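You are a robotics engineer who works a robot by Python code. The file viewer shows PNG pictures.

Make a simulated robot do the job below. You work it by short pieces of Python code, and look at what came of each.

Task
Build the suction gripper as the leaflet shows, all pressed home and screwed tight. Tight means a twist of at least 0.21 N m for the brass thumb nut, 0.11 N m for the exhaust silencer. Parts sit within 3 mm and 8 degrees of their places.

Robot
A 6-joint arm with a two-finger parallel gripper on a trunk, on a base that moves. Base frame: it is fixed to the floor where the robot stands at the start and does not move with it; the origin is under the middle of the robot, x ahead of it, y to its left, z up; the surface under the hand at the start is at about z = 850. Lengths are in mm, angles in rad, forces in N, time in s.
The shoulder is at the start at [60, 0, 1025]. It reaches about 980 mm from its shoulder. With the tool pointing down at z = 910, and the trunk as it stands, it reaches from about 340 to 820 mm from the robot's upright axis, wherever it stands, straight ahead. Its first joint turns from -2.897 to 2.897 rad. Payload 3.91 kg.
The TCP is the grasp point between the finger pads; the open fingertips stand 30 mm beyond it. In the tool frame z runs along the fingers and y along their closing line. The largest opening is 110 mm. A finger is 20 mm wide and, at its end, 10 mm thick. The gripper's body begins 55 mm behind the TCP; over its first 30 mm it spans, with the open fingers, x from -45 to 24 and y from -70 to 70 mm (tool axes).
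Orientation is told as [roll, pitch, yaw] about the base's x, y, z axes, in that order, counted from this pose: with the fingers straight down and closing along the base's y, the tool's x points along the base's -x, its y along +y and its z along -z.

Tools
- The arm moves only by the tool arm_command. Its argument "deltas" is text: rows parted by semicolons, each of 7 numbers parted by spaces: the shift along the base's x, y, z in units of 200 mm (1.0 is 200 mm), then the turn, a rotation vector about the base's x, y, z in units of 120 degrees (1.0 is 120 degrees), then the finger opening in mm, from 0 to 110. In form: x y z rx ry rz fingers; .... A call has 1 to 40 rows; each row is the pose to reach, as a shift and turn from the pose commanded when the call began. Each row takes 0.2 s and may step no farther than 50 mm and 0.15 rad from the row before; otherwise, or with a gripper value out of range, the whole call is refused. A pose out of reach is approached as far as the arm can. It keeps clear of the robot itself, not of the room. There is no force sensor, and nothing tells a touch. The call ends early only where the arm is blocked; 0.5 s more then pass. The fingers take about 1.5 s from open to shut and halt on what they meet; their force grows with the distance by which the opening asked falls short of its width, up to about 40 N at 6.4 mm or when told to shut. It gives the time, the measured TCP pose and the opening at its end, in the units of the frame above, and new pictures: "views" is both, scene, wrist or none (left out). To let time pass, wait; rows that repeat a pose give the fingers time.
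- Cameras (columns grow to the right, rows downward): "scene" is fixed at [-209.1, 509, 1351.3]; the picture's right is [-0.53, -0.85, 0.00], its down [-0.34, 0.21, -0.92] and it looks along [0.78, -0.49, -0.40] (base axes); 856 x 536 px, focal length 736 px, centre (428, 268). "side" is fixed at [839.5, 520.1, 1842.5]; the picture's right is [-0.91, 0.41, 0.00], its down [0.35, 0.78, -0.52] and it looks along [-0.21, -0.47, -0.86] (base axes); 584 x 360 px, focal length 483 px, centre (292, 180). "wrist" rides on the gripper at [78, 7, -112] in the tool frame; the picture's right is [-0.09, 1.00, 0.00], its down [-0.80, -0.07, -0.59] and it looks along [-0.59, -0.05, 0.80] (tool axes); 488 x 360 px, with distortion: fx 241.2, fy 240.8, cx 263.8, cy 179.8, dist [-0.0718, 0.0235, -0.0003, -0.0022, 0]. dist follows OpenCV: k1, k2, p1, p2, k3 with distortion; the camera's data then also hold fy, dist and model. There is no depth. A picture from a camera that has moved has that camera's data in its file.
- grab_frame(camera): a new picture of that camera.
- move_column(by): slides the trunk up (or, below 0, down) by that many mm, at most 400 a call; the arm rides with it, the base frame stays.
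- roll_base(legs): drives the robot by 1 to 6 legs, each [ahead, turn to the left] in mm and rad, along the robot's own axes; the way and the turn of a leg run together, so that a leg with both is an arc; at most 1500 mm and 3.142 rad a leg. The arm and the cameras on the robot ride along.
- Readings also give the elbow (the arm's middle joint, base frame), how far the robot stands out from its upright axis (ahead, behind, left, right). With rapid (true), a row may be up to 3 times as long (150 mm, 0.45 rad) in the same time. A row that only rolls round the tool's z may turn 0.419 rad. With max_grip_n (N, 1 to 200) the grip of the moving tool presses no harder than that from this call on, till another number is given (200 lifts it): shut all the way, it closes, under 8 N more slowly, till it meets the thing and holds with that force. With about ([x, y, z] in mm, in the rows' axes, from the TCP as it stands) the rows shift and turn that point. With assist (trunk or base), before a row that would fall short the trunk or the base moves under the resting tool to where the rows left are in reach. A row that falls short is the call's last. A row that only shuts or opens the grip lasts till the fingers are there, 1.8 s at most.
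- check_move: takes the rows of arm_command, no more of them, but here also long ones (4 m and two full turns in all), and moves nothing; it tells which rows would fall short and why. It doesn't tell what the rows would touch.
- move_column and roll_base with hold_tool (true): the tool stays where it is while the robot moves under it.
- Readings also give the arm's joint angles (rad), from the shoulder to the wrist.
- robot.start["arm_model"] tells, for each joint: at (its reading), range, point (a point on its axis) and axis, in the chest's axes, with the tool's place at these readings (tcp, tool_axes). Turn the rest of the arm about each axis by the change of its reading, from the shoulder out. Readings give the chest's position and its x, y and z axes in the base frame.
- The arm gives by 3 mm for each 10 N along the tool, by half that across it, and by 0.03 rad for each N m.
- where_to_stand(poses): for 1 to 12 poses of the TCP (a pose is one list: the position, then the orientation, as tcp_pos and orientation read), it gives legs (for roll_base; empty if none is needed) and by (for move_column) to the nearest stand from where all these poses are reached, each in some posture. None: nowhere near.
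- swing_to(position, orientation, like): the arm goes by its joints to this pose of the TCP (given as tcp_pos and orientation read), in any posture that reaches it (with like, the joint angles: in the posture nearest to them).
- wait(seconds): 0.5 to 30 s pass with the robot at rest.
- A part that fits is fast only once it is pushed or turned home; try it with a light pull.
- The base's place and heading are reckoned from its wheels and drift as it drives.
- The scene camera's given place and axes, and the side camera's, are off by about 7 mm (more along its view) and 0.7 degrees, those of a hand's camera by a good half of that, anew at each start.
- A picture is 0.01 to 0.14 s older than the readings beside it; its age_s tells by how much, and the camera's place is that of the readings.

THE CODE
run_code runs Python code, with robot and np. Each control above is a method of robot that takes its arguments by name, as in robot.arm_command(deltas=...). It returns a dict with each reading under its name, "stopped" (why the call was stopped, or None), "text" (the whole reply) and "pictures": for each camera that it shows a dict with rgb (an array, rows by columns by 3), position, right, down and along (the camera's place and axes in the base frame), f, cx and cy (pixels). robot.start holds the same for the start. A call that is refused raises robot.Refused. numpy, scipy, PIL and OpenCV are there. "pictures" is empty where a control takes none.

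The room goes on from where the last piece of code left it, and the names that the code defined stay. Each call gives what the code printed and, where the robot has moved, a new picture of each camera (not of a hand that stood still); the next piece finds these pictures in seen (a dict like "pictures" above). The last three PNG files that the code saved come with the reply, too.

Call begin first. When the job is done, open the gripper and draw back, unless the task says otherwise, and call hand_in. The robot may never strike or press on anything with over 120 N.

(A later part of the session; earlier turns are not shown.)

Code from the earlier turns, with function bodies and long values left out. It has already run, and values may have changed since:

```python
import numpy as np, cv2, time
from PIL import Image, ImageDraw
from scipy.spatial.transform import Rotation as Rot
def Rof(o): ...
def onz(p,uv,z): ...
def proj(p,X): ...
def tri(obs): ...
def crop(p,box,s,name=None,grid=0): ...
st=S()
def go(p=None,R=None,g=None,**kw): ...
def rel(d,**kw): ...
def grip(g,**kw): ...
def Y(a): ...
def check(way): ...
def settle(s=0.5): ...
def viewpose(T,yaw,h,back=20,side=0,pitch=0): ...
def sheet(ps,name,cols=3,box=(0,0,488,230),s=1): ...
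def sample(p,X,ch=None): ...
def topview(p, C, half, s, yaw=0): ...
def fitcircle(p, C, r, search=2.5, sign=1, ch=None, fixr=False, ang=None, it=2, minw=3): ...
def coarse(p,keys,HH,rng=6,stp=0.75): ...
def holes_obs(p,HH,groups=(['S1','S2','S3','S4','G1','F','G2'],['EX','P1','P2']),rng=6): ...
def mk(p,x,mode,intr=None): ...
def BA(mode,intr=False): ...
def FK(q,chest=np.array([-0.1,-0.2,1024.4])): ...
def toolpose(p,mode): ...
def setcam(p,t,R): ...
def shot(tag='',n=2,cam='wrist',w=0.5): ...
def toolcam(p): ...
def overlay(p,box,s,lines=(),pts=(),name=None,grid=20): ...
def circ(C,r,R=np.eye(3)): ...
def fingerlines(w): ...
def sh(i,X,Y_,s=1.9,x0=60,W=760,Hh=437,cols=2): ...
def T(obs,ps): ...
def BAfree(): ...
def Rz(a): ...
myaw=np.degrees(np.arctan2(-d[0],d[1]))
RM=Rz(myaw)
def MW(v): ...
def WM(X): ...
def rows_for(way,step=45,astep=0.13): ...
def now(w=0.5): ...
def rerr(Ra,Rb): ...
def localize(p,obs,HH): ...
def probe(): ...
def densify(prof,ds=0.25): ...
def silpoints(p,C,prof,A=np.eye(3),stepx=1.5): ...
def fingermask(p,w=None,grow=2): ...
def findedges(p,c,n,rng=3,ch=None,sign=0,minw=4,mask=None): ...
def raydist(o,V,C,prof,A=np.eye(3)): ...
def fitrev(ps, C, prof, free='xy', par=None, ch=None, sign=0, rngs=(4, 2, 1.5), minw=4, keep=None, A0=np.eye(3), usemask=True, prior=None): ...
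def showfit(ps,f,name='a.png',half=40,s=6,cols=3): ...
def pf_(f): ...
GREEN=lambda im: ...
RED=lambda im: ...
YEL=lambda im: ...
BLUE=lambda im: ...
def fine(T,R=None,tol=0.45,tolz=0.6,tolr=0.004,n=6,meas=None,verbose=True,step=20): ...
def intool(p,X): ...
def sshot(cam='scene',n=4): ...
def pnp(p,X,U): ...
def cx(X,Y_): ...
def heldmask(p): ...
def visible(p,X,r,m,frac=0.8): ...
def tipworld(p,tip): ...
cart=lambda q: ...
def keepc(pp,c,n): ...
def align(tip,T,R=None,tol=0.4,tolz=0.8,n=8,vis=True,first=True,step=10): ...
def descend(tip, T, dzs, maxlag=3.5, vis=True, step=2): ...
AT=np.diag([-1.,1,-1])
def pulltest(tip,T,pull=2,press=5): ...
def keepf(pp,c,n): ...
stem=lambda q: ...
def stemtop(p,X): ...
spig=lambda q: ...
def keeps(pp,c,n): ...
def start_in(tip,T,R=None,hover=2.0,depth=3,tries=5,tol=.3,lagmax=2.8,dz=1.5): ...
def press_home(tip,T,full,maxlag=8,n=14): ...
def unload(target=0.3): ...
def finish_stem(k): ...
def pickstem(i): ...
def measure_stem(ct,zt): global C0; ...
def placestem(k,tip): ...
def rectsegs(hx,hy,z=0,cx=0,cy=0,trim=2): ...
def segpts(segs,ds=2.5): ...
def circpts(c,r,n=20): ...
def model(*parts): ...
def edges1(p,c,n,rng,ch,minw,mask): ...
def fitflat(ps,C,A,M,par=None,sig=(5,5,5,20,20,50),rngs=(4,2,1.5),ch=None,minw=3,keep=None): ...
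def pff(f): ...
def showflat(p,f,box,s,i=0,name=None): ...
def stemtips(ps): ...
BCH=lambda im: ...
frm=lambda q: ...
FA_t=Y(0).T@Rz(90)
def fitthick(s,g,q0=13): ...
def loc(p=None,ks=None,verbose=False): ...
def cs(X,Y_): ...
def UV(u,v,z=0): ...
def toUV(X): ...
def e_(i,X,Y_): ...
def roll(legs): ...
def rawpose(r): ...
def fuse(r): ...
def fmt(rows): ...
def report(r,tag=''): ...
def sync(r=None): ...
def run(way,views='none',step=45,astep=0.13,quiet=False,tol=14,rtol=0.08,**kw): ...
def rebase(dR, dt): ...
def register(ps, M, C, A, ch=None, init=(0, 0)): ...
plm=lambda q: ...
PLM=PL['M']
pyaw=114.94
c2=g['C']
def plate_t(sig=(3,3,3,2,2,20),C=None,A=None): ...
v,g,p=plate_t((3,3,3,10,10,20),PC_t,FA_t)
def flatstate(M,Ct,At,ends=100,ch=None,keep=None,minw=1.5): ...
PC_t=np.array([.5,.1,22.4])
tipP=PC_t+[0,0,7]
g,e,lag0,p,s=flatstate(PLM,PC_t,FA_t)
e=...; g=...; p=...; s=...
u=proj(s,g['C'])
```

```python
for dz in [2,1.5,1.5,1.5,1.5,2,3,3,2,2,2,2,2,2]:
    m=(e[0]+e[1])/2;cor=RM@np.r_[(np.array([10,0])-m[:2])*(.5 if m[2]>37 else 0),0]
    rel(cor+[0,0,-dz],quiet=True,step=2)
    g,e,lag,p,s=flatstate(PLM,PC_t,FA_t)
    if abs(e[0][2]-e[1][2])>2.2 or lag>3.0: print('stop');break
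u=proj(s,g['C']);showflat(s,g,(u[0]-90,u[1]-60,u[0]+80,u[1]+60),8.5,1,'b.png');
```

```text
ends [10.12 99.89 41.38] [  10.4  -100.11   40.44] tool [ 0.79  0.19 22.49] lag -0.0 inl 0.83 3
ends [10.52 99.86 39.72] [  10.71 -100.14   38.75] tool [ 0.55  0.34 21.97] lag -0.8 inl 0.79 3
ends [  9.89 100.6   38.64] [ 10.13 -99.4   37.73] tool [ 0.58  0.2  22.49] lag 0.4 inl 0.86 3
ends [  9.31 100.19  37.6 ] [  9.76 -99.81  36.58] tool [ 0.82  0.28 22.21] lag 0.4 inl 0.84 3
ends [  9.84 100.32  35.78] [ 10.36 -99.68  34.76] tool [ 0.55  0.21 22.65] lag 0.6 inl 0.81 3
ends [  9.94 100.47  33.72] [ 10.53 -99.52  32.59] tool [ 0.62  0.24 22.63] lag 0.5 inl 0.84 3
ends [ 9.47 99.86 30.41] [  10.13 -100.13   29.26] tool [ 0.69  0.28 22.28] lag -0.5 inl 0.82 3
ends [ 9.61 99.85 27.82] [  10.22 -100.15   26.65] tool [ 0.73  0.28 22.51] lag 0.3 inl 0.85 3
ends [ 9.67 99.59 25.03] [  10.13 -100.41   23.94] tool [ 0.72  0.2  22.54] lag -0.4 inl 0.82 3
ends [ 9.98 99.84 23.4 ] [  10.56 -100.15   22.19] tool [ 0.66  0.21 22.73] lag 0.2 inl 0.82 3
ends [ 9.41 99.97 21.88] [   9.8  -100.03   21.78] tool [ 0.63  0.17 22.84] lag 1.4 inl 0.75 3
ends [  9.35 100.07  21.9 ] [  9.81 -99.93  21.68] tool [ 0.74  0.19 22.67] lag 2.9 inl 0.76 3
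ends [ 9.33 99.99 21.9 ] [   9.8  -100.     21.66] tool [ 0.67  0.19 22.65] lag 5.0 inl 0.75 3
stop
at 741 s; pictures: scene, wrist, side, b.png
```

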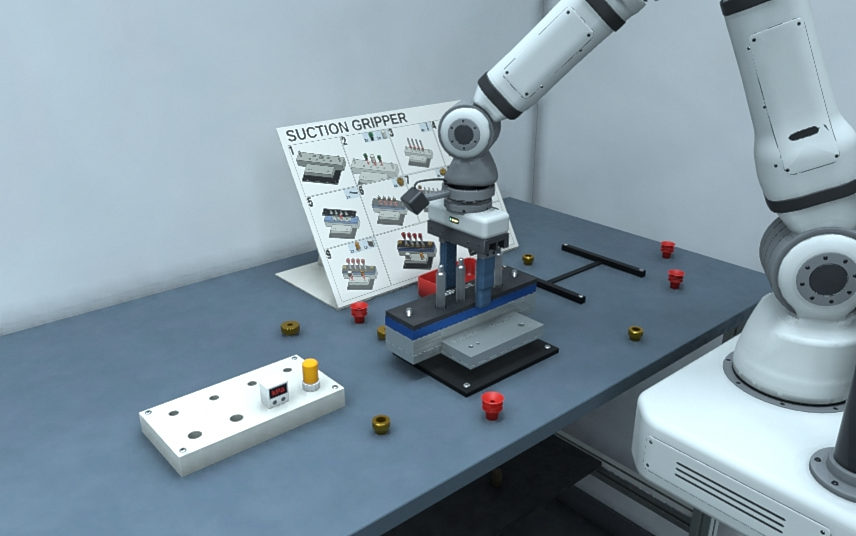

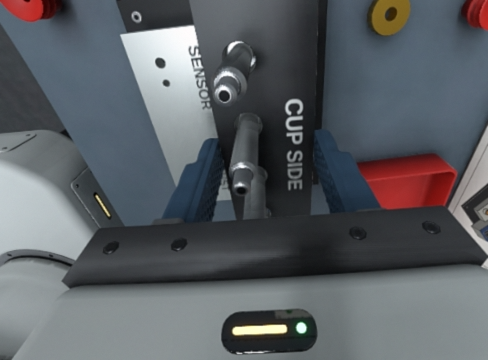

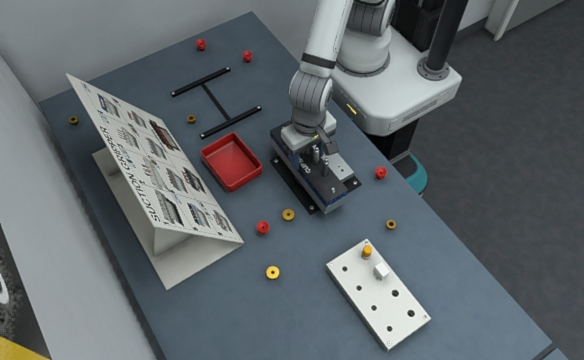

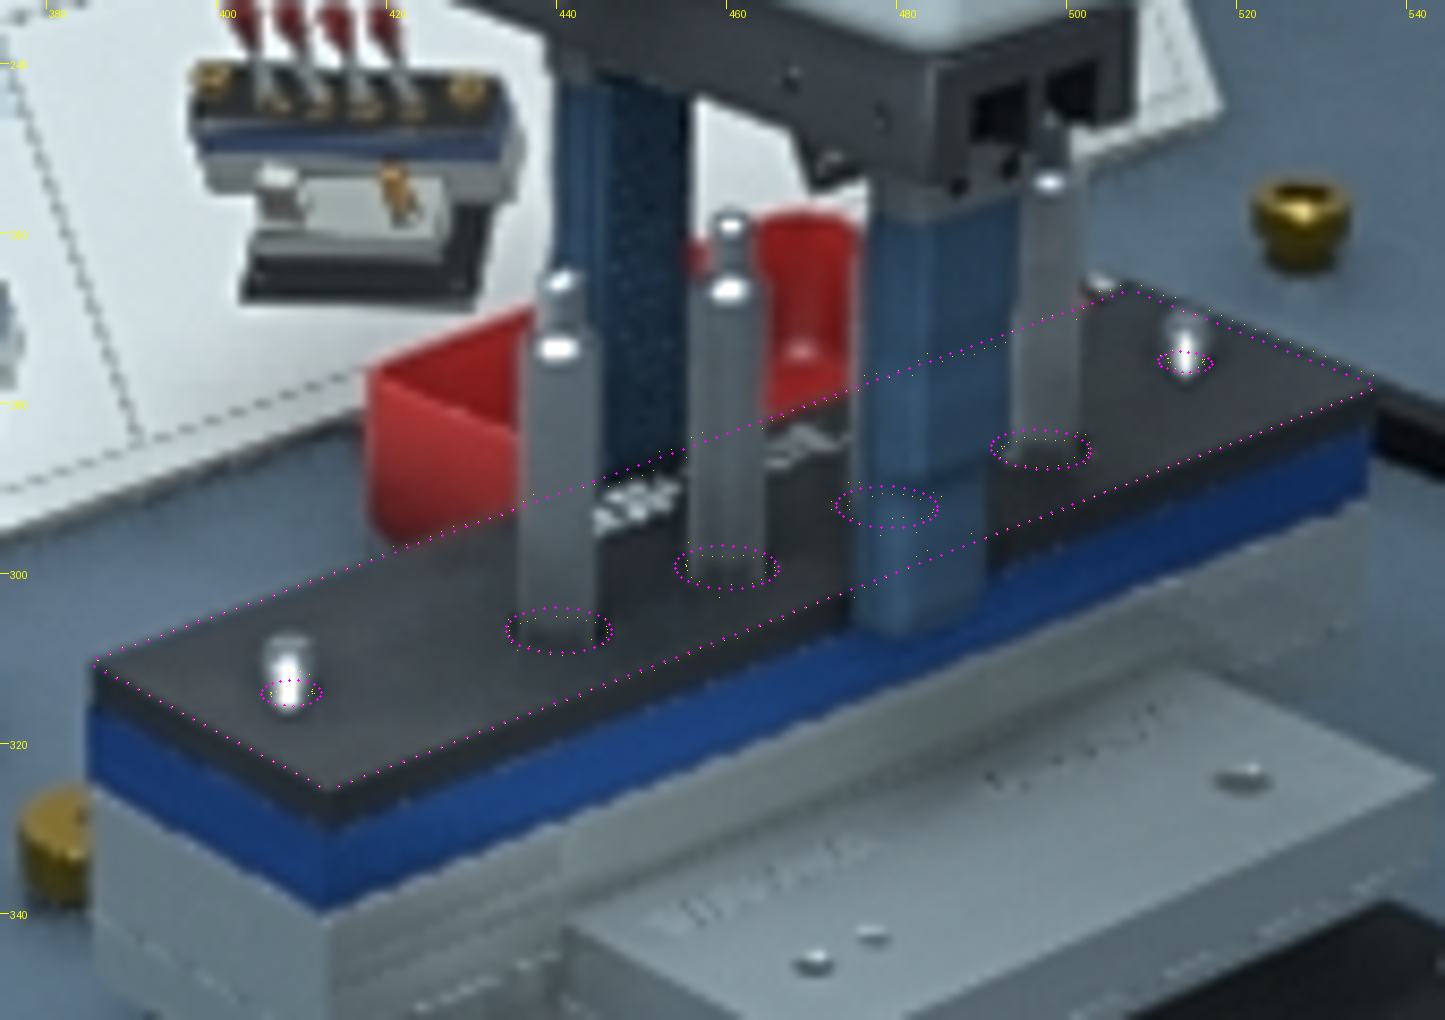

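```python
rel([0,0,lag-0.3],quiet=True,step=3)
for i in range(7):
    g,e,lag,p,s=flatstate(PLM,PC_t,FA_t)
    m=(e[0]+e[1])/2;d_=np.array([10,0])-m[:2]
    if np.hypot(*d_)<.25: break
    rel(RM@np.r_[np.clip(d_,-.5,.5),0],quiet=True)
rel([0,0,-4],quiet=True,step=2);g,e,lag,p,s=flatstate(PLM,PC_t,FA_t)
rel([0,0,lag-1],quiet=True,step=3)
grip(72,quiet=True);rel([0,0,30],step=8,quiet=True);rel([0,0,70],step=20,quiet=True)
ps=[]
for v,ya in [([10,30,145],-70),([-10,0,140],0),([10,-30,145],70)]:
    go(MW(v),Y(myaw+ya),quiet=True);ps.append(loc(shot(),verbose=True))
g=fitflat(ps,MW([10,0,22]),RM,PLM,sig=(2,2,2,25,25,10),rngs=(2,1.5),minw=1.5);pff(g);print(WM(g['C']));PLW=g
TIPS=stemtips(ps)
showflat(ps[1],g,(130,40,420,180),5,1,'a.png');
```

```text
ends [ 9.64 99.49 21.88] [  10.2  -100.5    21.65] tool [ 0.56  0.23 22.66] lag 0.4 inl 0.78 3
ends [ 9.65 99.51 21.88] [  10.21 -100.49   21.8 ] tool [ 0.61  0.22 22.55] lag 0.3 inl 0.78 3
ends [ 10.54 100.45  21.87] [ 10.83 -99.55  21.77] tool [ 0.69  0.23 22.59] lag 0.3 inl 0.76 3
ends [ 10.05 100.58  21.89] [ 10.47 -99.42  21.69] tool [ 0.61  0.25 22.64] lag 0.4 inl 0.76 3
ends [ 9.36 99.81 21.89] [   9.86 -100.19   21.69] tool [ 0.6   0.21 22.67] lag 0.3 inl 0.74 3
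ends [ 10.03 100.63  21.87] [ 10.61 -99.37  21.66] tool [ 0.74  0.3  22.23] lag -0.2 inl 0.75 3
ends [ 10.06 100.62  21.85] [ 10.68 -99.38  21.62] tool [ 0.71  0.3  22.23] lag -0.3 inl 0.76 3
ends [ 9.45 99.55 21.86] [   9.89 -100.45   21.67] tool [ 0.67  0.25 22.29] lag 3.9 inl 0.75 3
loc ['P1', 'P2', 'B1'] [ 0.35 -0.24  0.1   0.11  0.03 -0.  ] 0.08005734982097944
loc ['EX', 'P1', 'P2', 'B1', 'B2'] [ 0.27 -0.15  0.79 -0.19 -0.03 -1.52] 0.14184292494488998
loc ['EX'] [-0.81  0.4   0.03  0.05  0.1  -0.04] 0.01124289949014576
C [553.6  -19.24 933.38] rpy deg [-0.19  0.08  8.87] par [] n 1012 inl 0.79 med 0.27
[ 9.62 -0.11 21.58]
S2 [-0.39 18.37 82.27] [0.15, 0.32, 0.41]
S3 [  0.22 -17.62  82.46] [0.17, 0.28, 0.27]
S4 [ -0.14 -53.27  82.37] [0.13, 0.13]
at 759 s; pictures: scene, wrist, side, a.png
```

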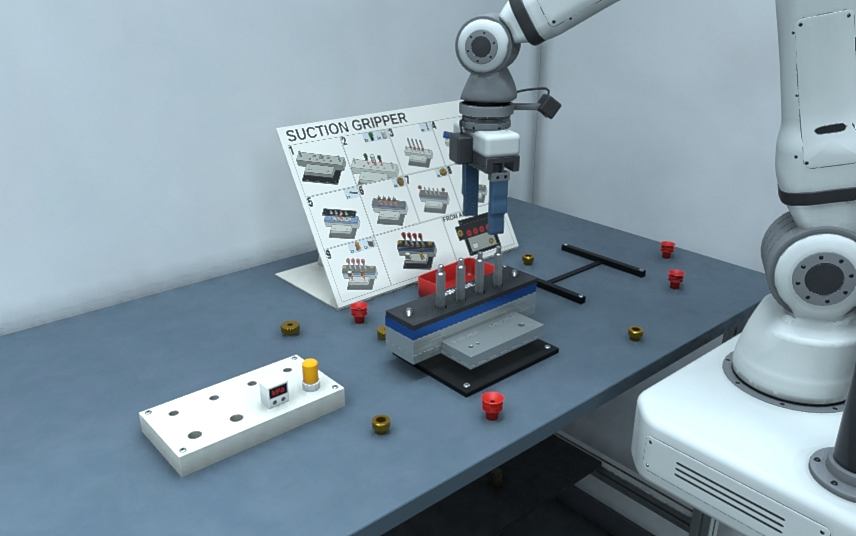

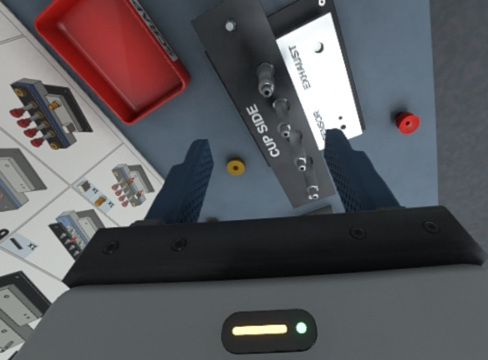

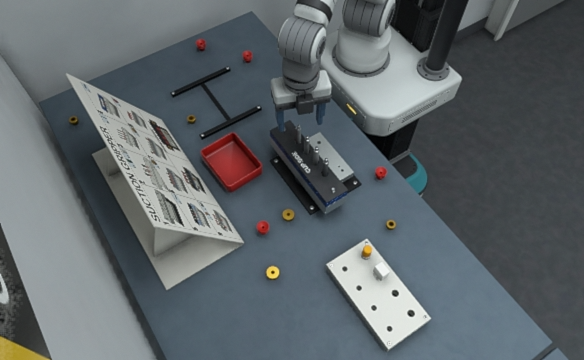

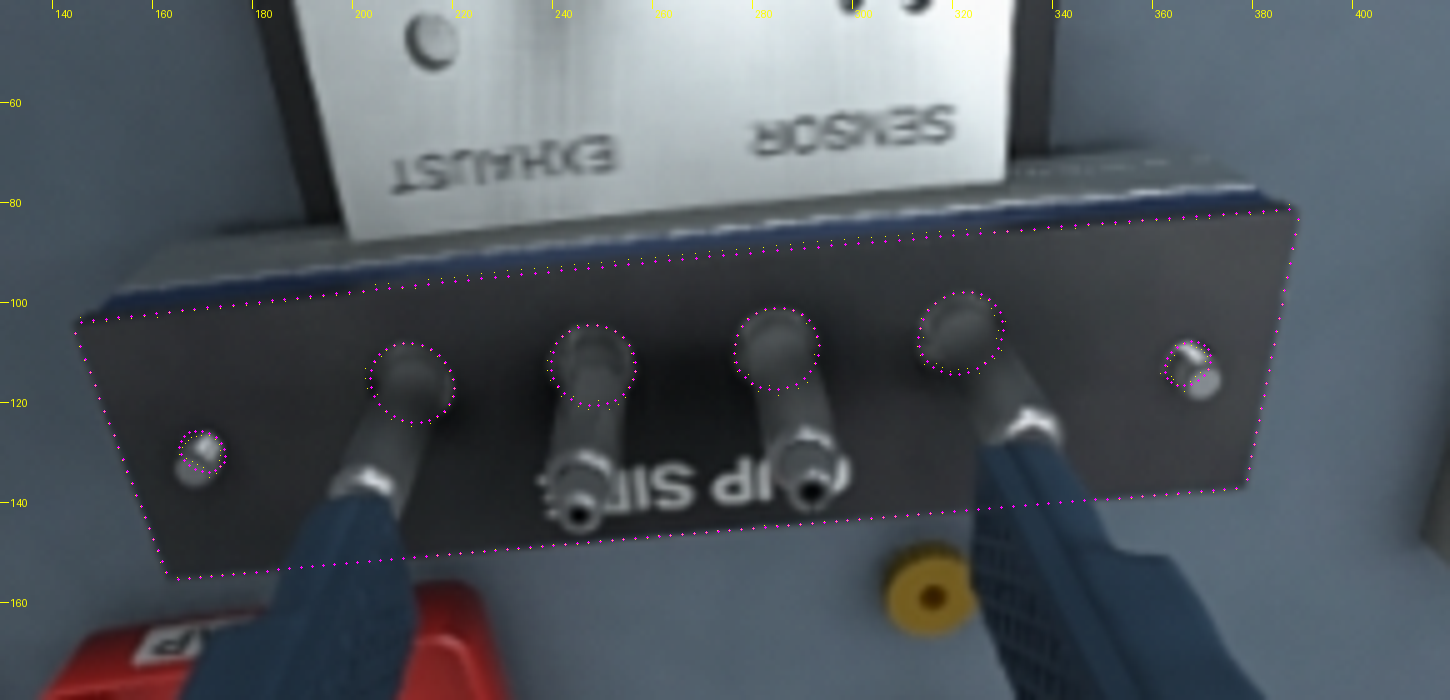

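```python
go(MW([10,-30,150]),Y(myaw),40)
b2=np.array([751.8,-301.2,850.5])
BV=[]
for t,ya in [([700,-310,960],0),([715,-320,930],10),([725,-330,935],55),([715,-275,935],-40)]:
    go(t,Y(ya),step=30,quiet=True);BV.append(shot(n=3))
s=sshot()
ims=[]
for p in BV+[s]:
    u=proj(p,b2+[0,0,8]);h=30 if p is not s else 15;ims.append(np.array(crop(p,(round(u[0])-h,round(u[1])-h,round(u[0])+h,round(u[1])+h),240/h)))
u=proj(s,[435.3,178.3,858]);h=15;ims.append(np.array(crop(s,(round(u[0])-h,round(u[1])-h,round(u[0])+h,round(u[1])+h),240/h)))
Image.fromarray(np.vstack([np.hstack(ims[:3]),np.hstack(ims[3:])])).save('a.png')
```

```text
t 761.7 tcp [ 558.3  -48.6 1061.8] yaw 8.4 g 40.4 err [-0.2  0.1 -0. ] rerr [-1. -2. -6.]
at 772 s; pictures: scene, wrist, side, a.png
```

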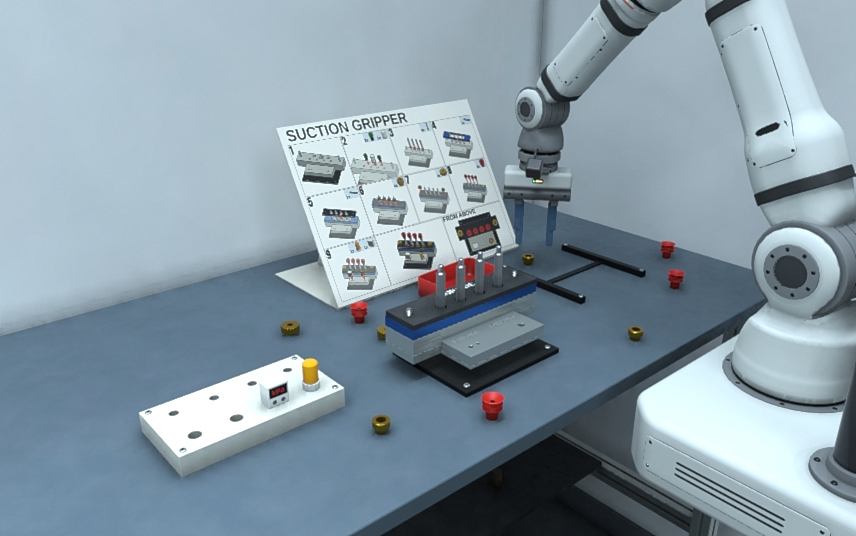

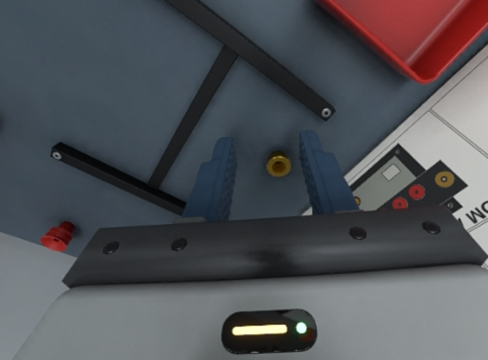

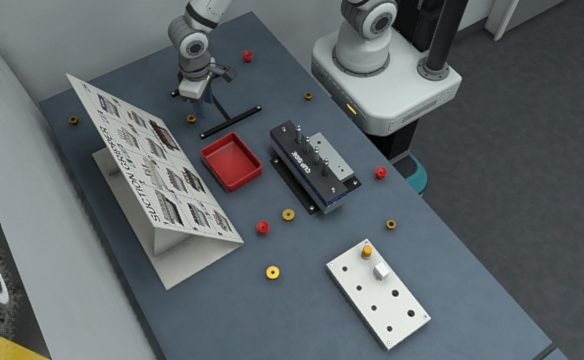

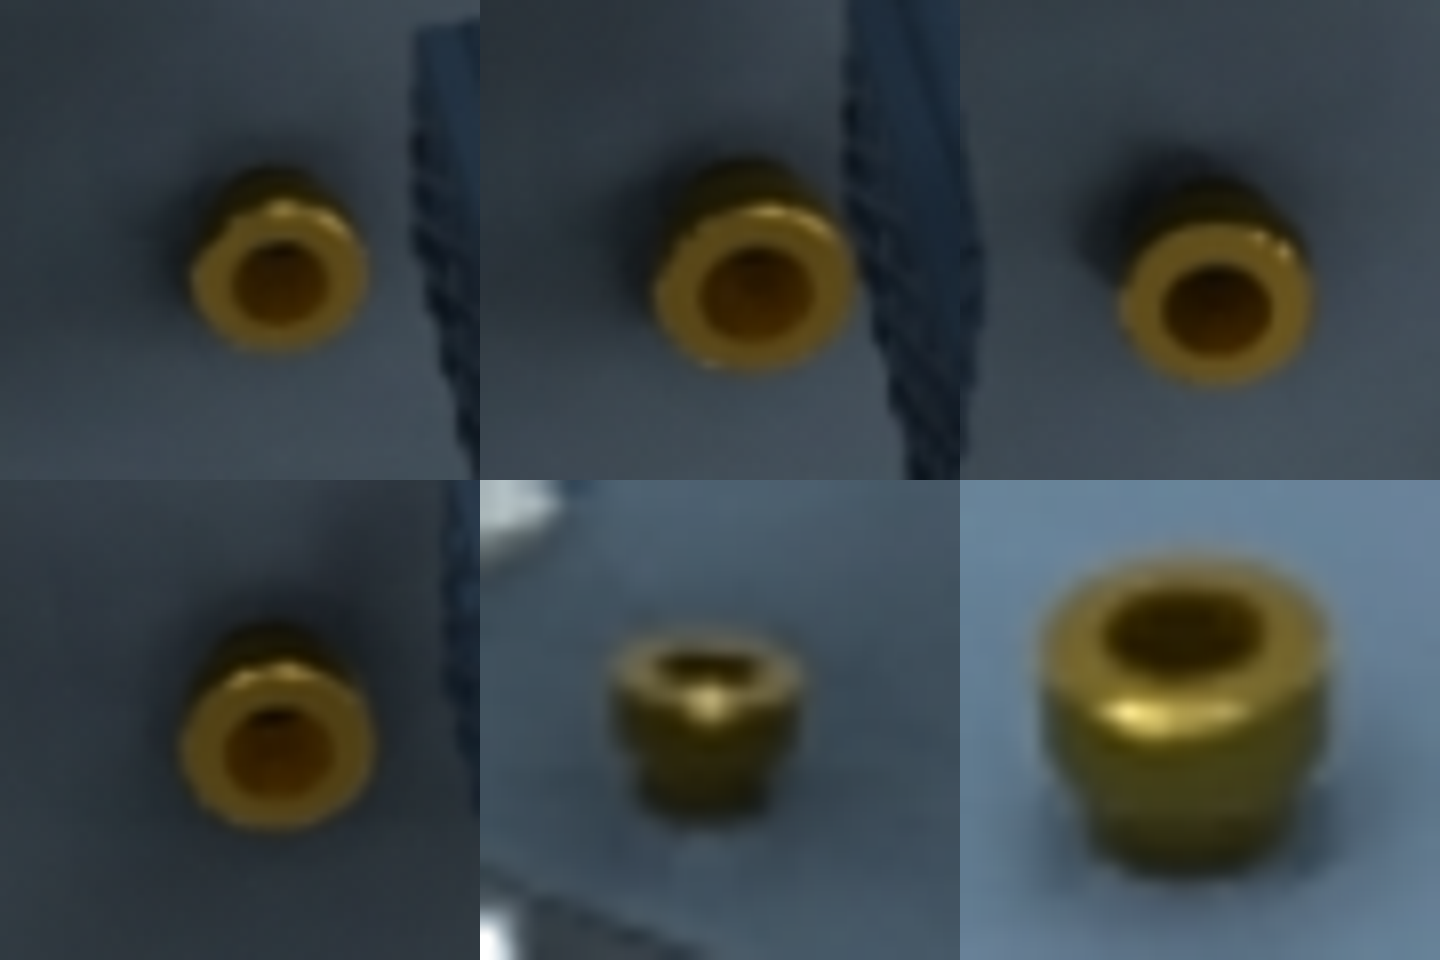

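```python
bush=lambda q:[(q[0]-.6,0),(q[0],.6),(q[0],q[2]),(q[1],q[2]+.01),(q[1],q[3]-.8),(q[1]-.8,q[3])]
def bore(p,X,r=6.4,search=2.5): return fitcircle(p,X,r,search=search,ch=lambda im:im[...,1],minw=2,it=3)
obs=[]
for p in BV:
    f=bore(p,b2+[0,0,16]);print(f['r'],f['inl'],f['C']);obs.append((p,f['uv']))
bt,e=tri(obs);print(bt,e)
f=fitrev(BV+[s],[bt[0],bt[1],bt[2]-16],bush,'xyz',[8,11,8,16],ch=YEL,sign=-1,minw=1.5,rngs=(2.5,1.5,1.5));pf_(f)
showfit(BV+[s],f,half=20,s=12)
f2=fitrev([s],[435.3,178.3,851],bush,'xy',[8,11,8,16],rngs=(2.5,1.5,1.5));pf_(f2)
Rfar=Rof([0,np.radians(-25),np.radians(18)])
FB=np.array([1032,-422,862.])
check([([820,-480,1010],Y(18),34),(FB-Rfar[:,2]*130,Rfar,34),(FB-Rfar[:,2]*24+[0,0,70],Rfar,34),(FB-Rfar[:,2]*24,Rfar,34)]);
```

```text
6.004357847733597 0.9791666666666666 [ 752.75 -297.59  866.5 ]
6.113678891134402 1.0 [ 753.22 -298.34  866.5 ]
6.085036788303584 1.0 [ 753.1  -297.67  866.5 ]
6.074453134001334 1.0 [ 753.09 -298.07  866.5 ]
[ 752.94 -297.94  866.69] [0.44, 0.46, 0.16, 0.06]
C [ 752.76 -297.89  851.52] tilt [0. 0.] par [ 7.82 10.56 13.39 15.41] n 198 inl 0.71 med 0.2
C [434.37 179.96 851.  ] tilt [0. 0.] par [ 7.79 10.35  7.89 16.64] n 40 inl 0.85 med 0.12
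every row is in reach
at 772 s; pictures: scene, wrist, side, a.png
```

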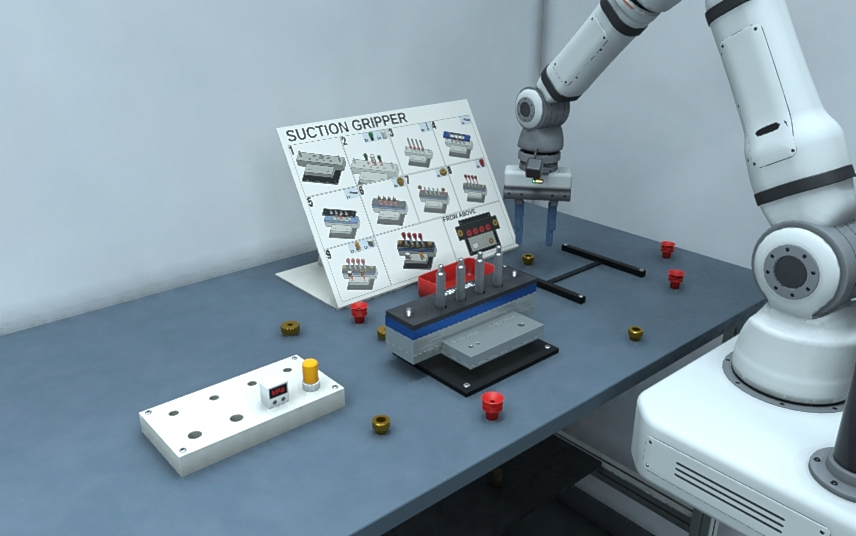

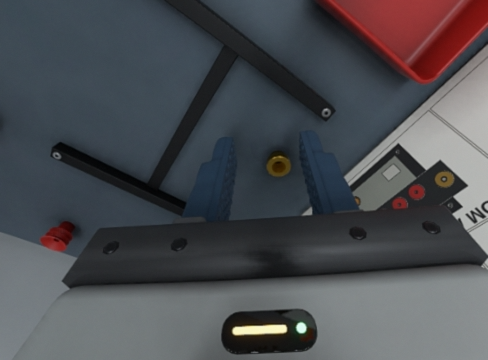

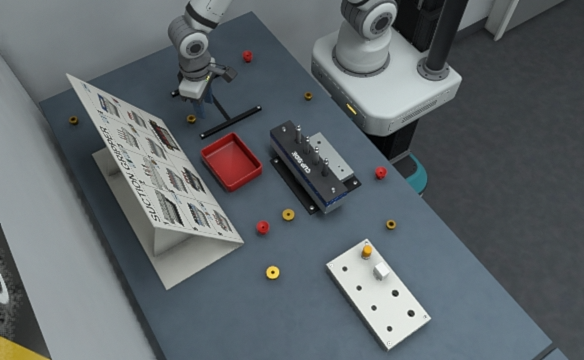

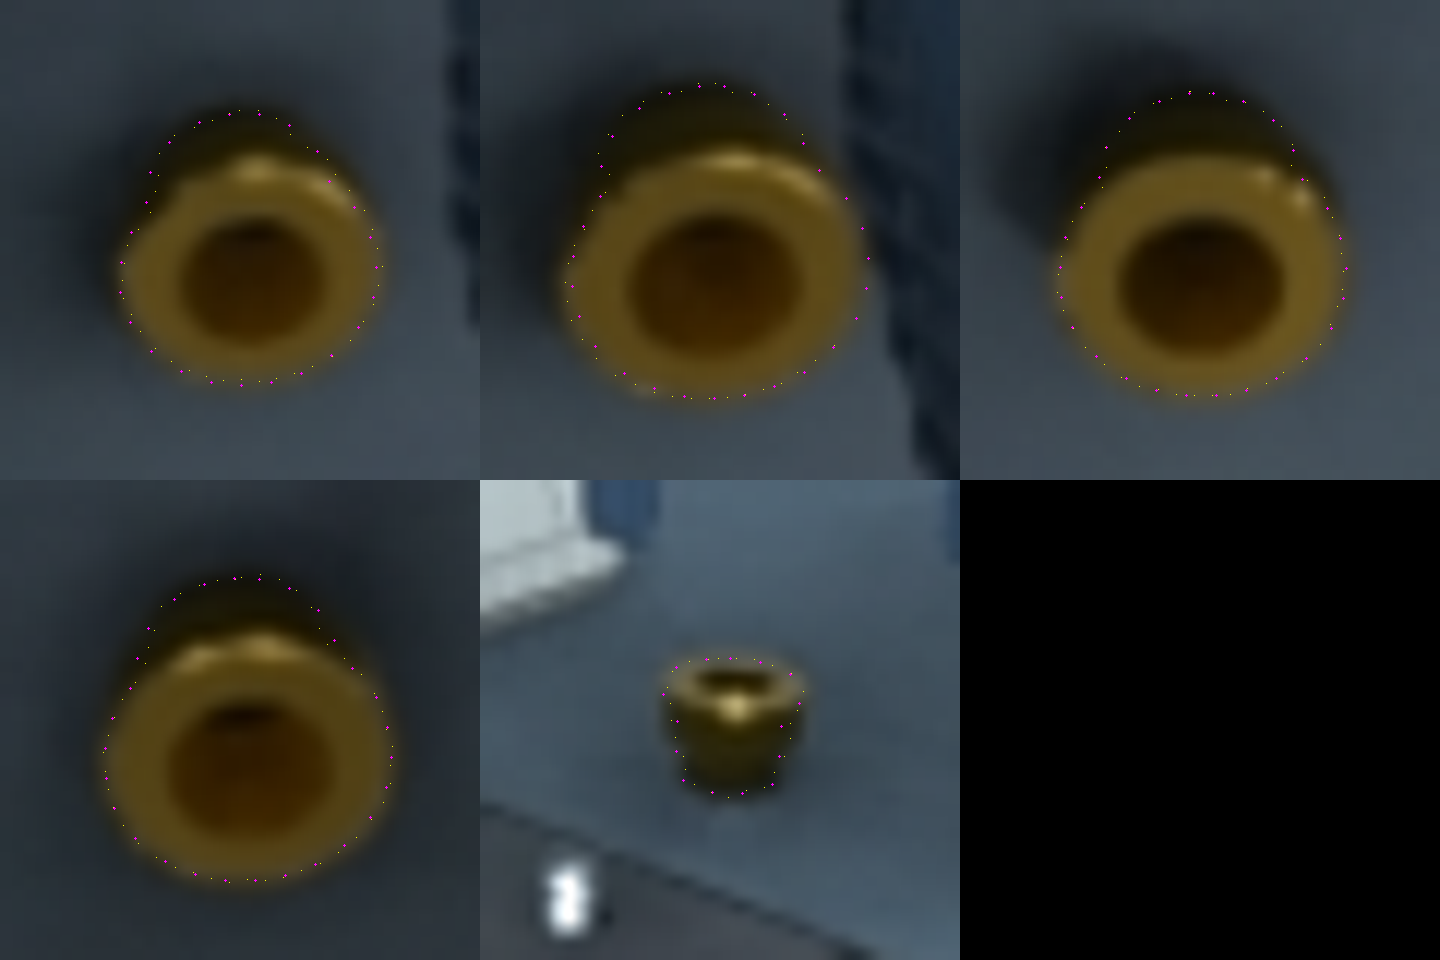

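```python
BP=bush([7.9,10.6,8,16])
go([700,-330,990],Y(0),34,quiet=True);go([780,-490,1010],Y(18),quiet=True)
go([900,-475,990],Rfar,step=25)
p1=shot(n=2)
go(FB-Rfar[:,2]*120,Rfar,step=20)
p=shot(n=3);print(st.last['elbow'],st.last['stands out'])
f=bore(p,FB+[0,0,4.6],6.1,4);print(f)
overlay(p,(130,0,488,230),4,[circ(f['C'],6.1),circ(f['C'],10.6)],name='a.png');
```

```text
t 776.2 tcp [ 900.7 -476.8  991. ] yaw 18.0 g 34.3 err [ 0.7 -1.8  1. ] rerr [-2.  2. -0.] 
 t 778.1 tcp [ 986.6 -441.2  972.8] yaw 18.0 g 34.3 err [ 2.9 -3.5  2. ] rerr [-2.  2. -1.] 
[551.2, -393.3, 1265.4] [798.0, 260.0, 263.0, 309.0]
{'C': array([1032.72, -418.81,  866.6 ]), 'r': np.float64(6.001245275705465), 'inl': 0.9166666666666666, 'uv': array([271.61, 103.48]), 'med': 0.053648584930687804}
at 779 s; pictures: scene, wrist, side, a.png
```

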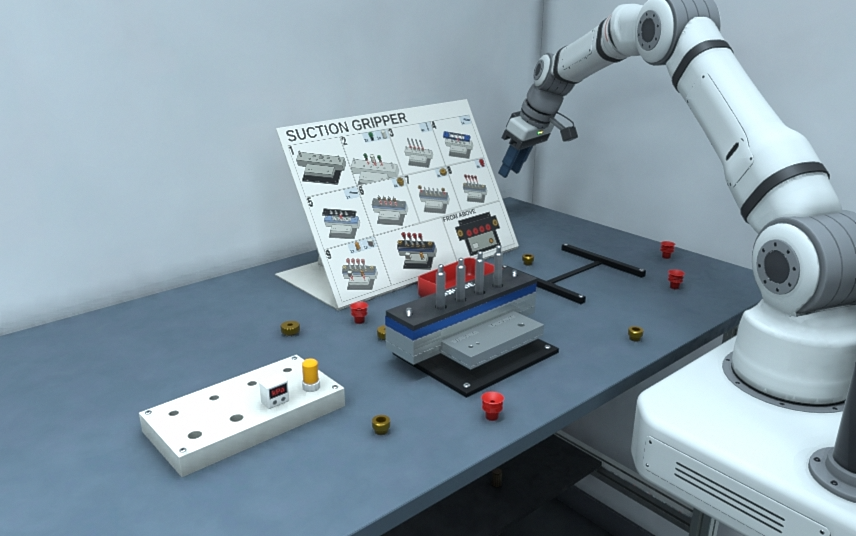

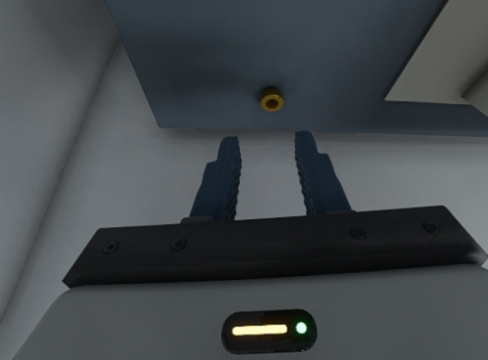

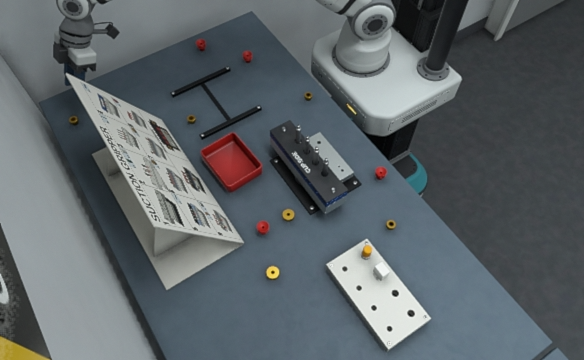

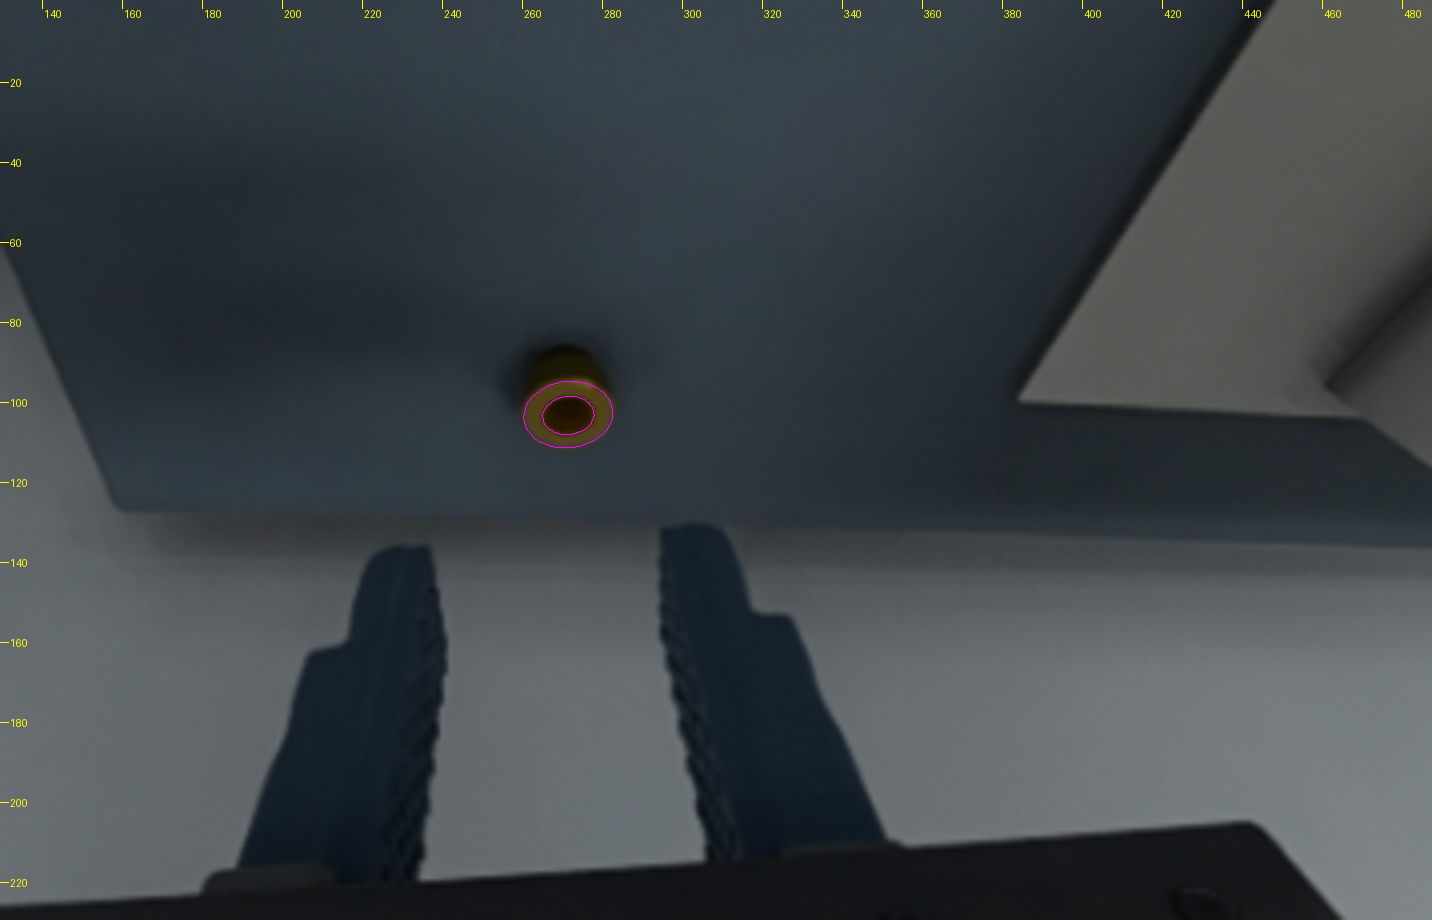

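```python
fb=f['C'].copy()
G=fb-[0,0,4]      # middle of the flange
fine(G-Rfar[:,2]*60,Rfar,tol=1,tolz=1,tolr=.008,n=3,step=12)
p2=shot(n=2);f2=bore(p2,fb,6.1,3);print(f2['C'],f2['r'],tri([(p,f['uv']),(p2,f2['uv'])]))
G=f2['C']-[0,0,4]
fine(G-Rfar[:,2]*24.5,Rfar,tol=1,tolz=.8,tolr=.008,n=3,step=6)
p3=shot(n=2);f3=bore(p3,f2['C'],6.1,3);v=intool(p3,f3['C']-[0,0,4]);print(v,f3['r'])
assert abs(v[0])<2.5 and abs(v[1])<2.5
grip(0);p4=shot(n=2);zg=p4['t'][2]
rel([0,0,15],step=4,quiet=True);go(st.p-Rfar[:,2]*70,step=20)
p5=shot(n=2)
Image.fromarray(np.hstack([np.array(crop(q,(225,100,305,190),6)) for q in(p3,p4,p5)])).save('a.png')
```

```text
fine 1 at [1008.33 -426.38  916.45] err [-0.28  0.27 -0.53] rot [-1.4 -0.5  0.4]
[1031.78 -419.65  866.6 ] 6.058619384200206 (array([1035.94, -418.08,  863.04]), [0.37, 0.37])
fine 1 at [1021.99 -422.34  885.09] err [0.06 0.51 0.28] rot [-1.5 -0.7  0.9]
[ 0.12  0.21 24.11] 6.058468889574845
 t 786.4 tcp [1023.4 -421.5  884.6] yaw 18.1 g 20.5 err [ 1.4  1.3 -0.2] rerr [-2. -1.  0.] 
 t 789.3 tcp [ 995.5 -432.2  964.1] yaw 18.0 g 20.5 err [ 1.7 -0.2  0.8] rerr [-3.  3. -1.]
at 790 s; pictures: scene, wrist, side, a.png
```

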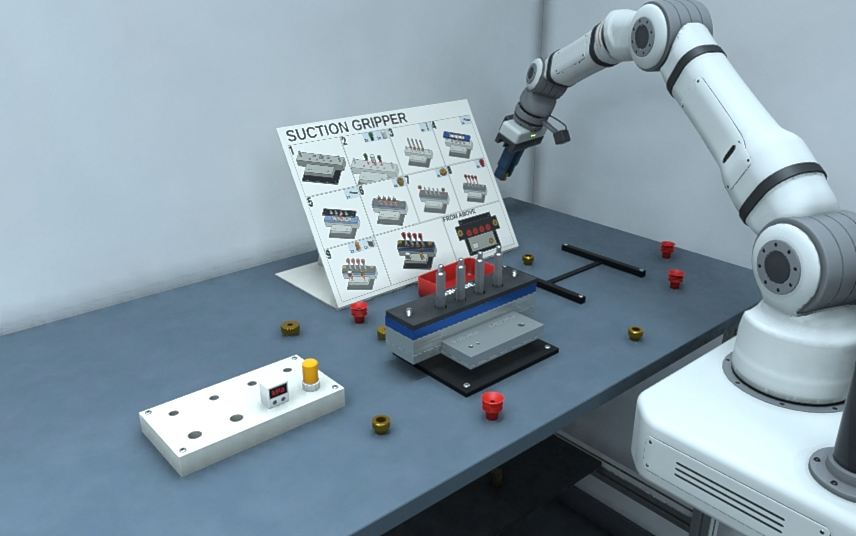

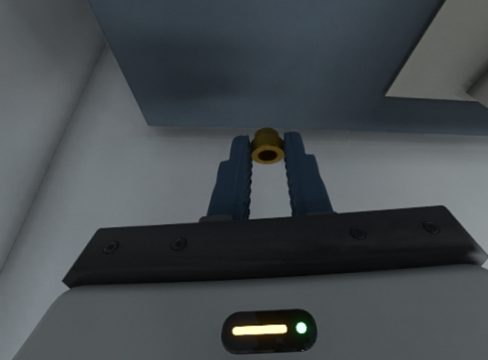

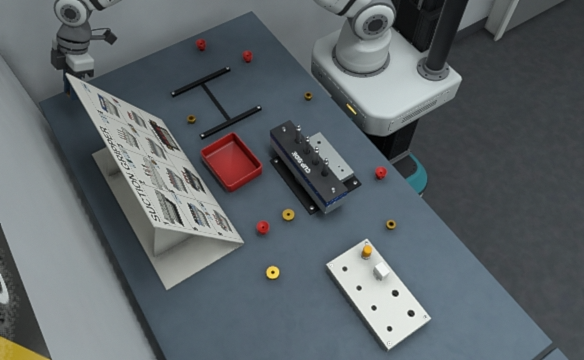

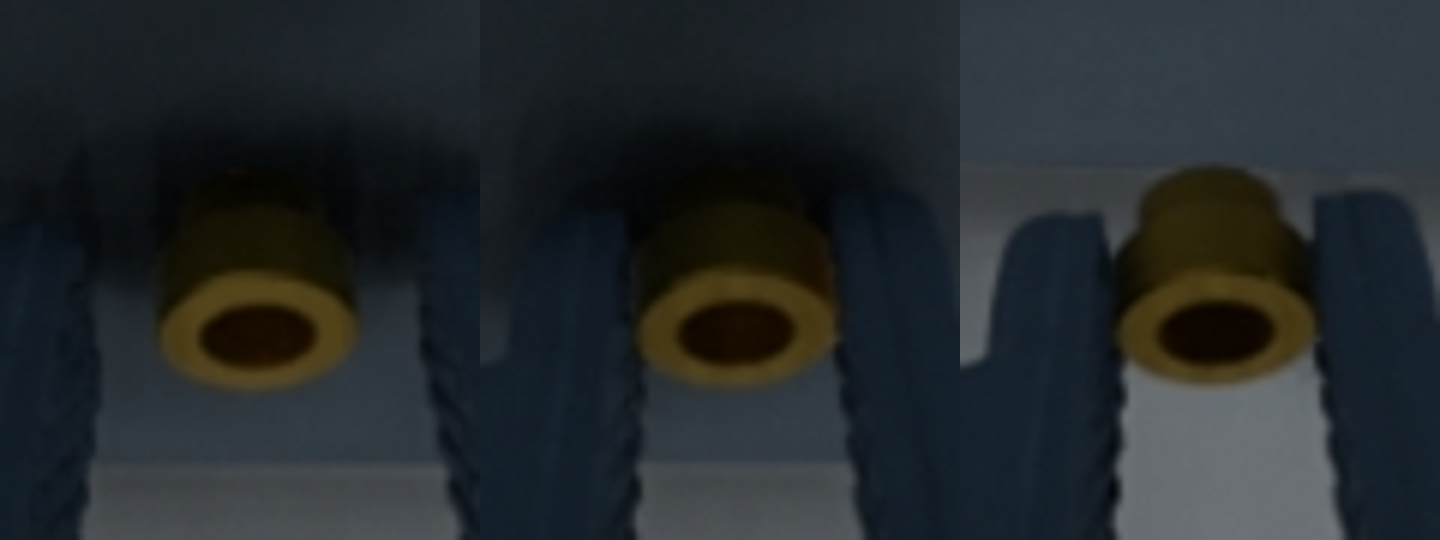

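```python
go([900,-470,970],step=30,quiet=True);go([775,-485,950],step=30,quiet=True)
fine([775,-485,zg+4],Rfar,tol=2,tolz=.8,tolr=.006,n=3,step=12)
for i in range(8):
    rel([0,0,-1.2],quiet=True);t,R_=now();print(t,t[2]-st.p[2])
    if t[2]-st.p[2]>1.7 and t[2]<zg+1.5: break
rel([0,0,1],quiet=True)
grip(34,quiet=True);go(st.p-Rfar[:,2]*20+[0,0,10],step=6,quiet=True);rel([0,0,50],quiet=True)
go([775,-485,950],Y(0))
p=shot(n=2)
b1=onz(p,proj(p,t+Rfar[:,2]*24.5+[0,0,4]),866.6);f=bore(p,b1,6.1,4);print(f);b1=f['C']
```

```text
fine 0 at [ 775.21 -484.43  888.32] err [0.21 0.57 0.17] rot [-1.   1.4  0.5]
[ 774.88 -484.2   887.04] 0.08944725807020859
[ 774.77 -484.16  887.19] 1.4362017241670628
[ 774.87 -484.05  885.04] 0.49130752205689987
[ 774.98 -483.97  884.51] 1.161573751305582
[ 775.05 -484.36  884.23] 2.0775637419719715
 t 804.9 tcp [ 774.3 -483.3  951.5] yaw -0.3 g 34.0 err [-0.7  1.7  1.5] rerr [-2.  1. -6.] 
{'C': array([ 784.59, -481.21,  866.6 ]), 'r': np.float64(6.013683932109833), 'inl': 1.0, 'uv': array([269.31, 125.96]), 'med': 0.04906375158736198}
at 805 s; pictures: scene, wrist, side
```

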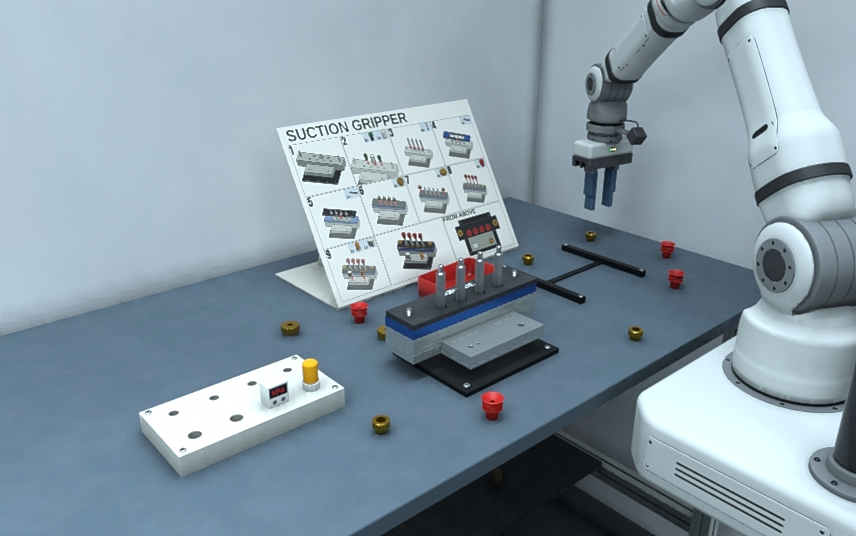

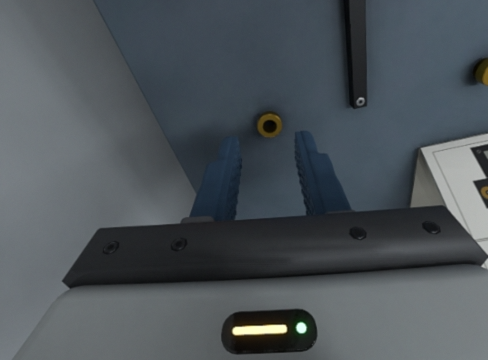

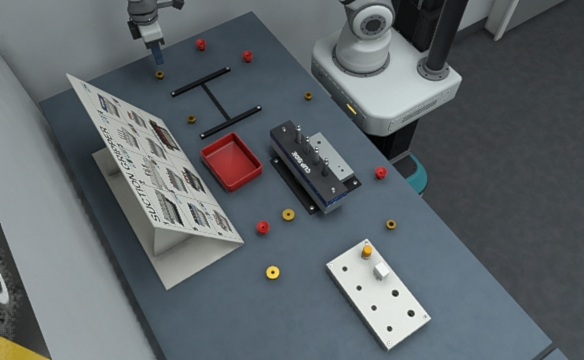

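```python
def pick_round(c,meas,ztop_tool,yaw,g0,hover=25,force=None,maxoff=2.0,lift=15):
    # c: point on the part's axis at its measured feature; ztop_tool: tool z of that feature at the grasp
    c=np.array(c,float)
    go([c[0],c[1],st.p[2]],Y(yaw),g0,quiet=True);settle(.6)
    fine([c[0],c[1],c[2]+ztop_tool+hover+10],tol=1.5,tolz=1.5,tolr=.004,n=3,step=25)
    p=shot(n=2);f=meas(p,c,4);c=f['C'];print('seen',c,round(f['r'],2),f['inl'])
    fine([c[0],c[1],c[2]+ztop_tool],tol=.7,tolz=.5,tolr=.005,n=5,step=7)
    p=shot(n=2);f=meas(p,c,2.5);v=intool(p,f['C']);print('in tool',v,round(f['r'],2),f['inl'])
    assert np.hypot(*v[:2])<maxoff
    grip(0,quiet=True,**({} if force is None else dict(max_grip_n=force)))
    if force is not None: settle(1)
    p=shot(n=2);f=meas(p,tipworld(p,[v[0],0,p['t'][2]-c[2]]),1.5);v=intool(p,f['C']);print('gripped',v,p['g'],round(f['r'],2))
    rel([0,0,lift],step=4,quiet=True)
    p=shot(n=2);f=meas(p,tipworld(p,v),1.5);v2=intool(p,f['C']);print('lifted',v2,p['g'],round(f['r'],2))
    return v2
mb=lambda p,X,s:bore(p,X,6.1,s)
v=pick_round(b1,mb,23.0,-20,32)
go([st.p[0],st.p[1],1000],quiet=True);go(UV(570,-330,1065),quiet=True)
go(MW([0,-54,150]),Y(myaw-90),quiet=True);go(MW([0,-54,128]),step=10,quiet=True)
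st.held=(v+[0,0,16],AT,BP)
p=loc(shot(n=3),verbose=True);s=sshot()
C0=tipworld(p,v+[0,0,16])
f=fitrev([p,s],C0,BP,'xyzab',keep=lambda pp,c,n:np.ones(len(c),bool) if pp['cam']=='wrist' else c[:,1]>proj(pp,C0)[1]-3,rngs=(2,1.5),minw=2,prior=np.array([.1,.1,.3,.1,.1]));pf_(f);print(intool(p,f['C']))
showfit([p,s],f,half=32,s=11);
```

```text
fine 1 at [ 785.47 -480.67  924.66] err [0.88 0.54 0.06] rot [-1.1  2.2 -2.2]
seen [ 783.78 -480.81  866.6 ] 6.07 1.0
fine 5 at [ 783.05 -480.95  889.14] err [-0.73 -0.14 -0.46] rot [-7.3 -0.5  3.1]
in tool [-0.79  0.35 22.55] 6.12 1.0
gripped [-0.71  0.08 22.47] 20.0 6.1
lifted [-0.7   0.11 22.47] 20.0 6.13
loc ['EX'] [-0.44 -0.35  0.03 -0.05  0.07  0.02] 0.008753270990225406
C [ 552.88  -74.25 1000.92] tilt [-11.01  -7.97] par [] n 46 inl 0.8 med 0.11
[-0.88 -0.05 38.78]
at 827 s; pictures: scene, wrist, side, a.png
```

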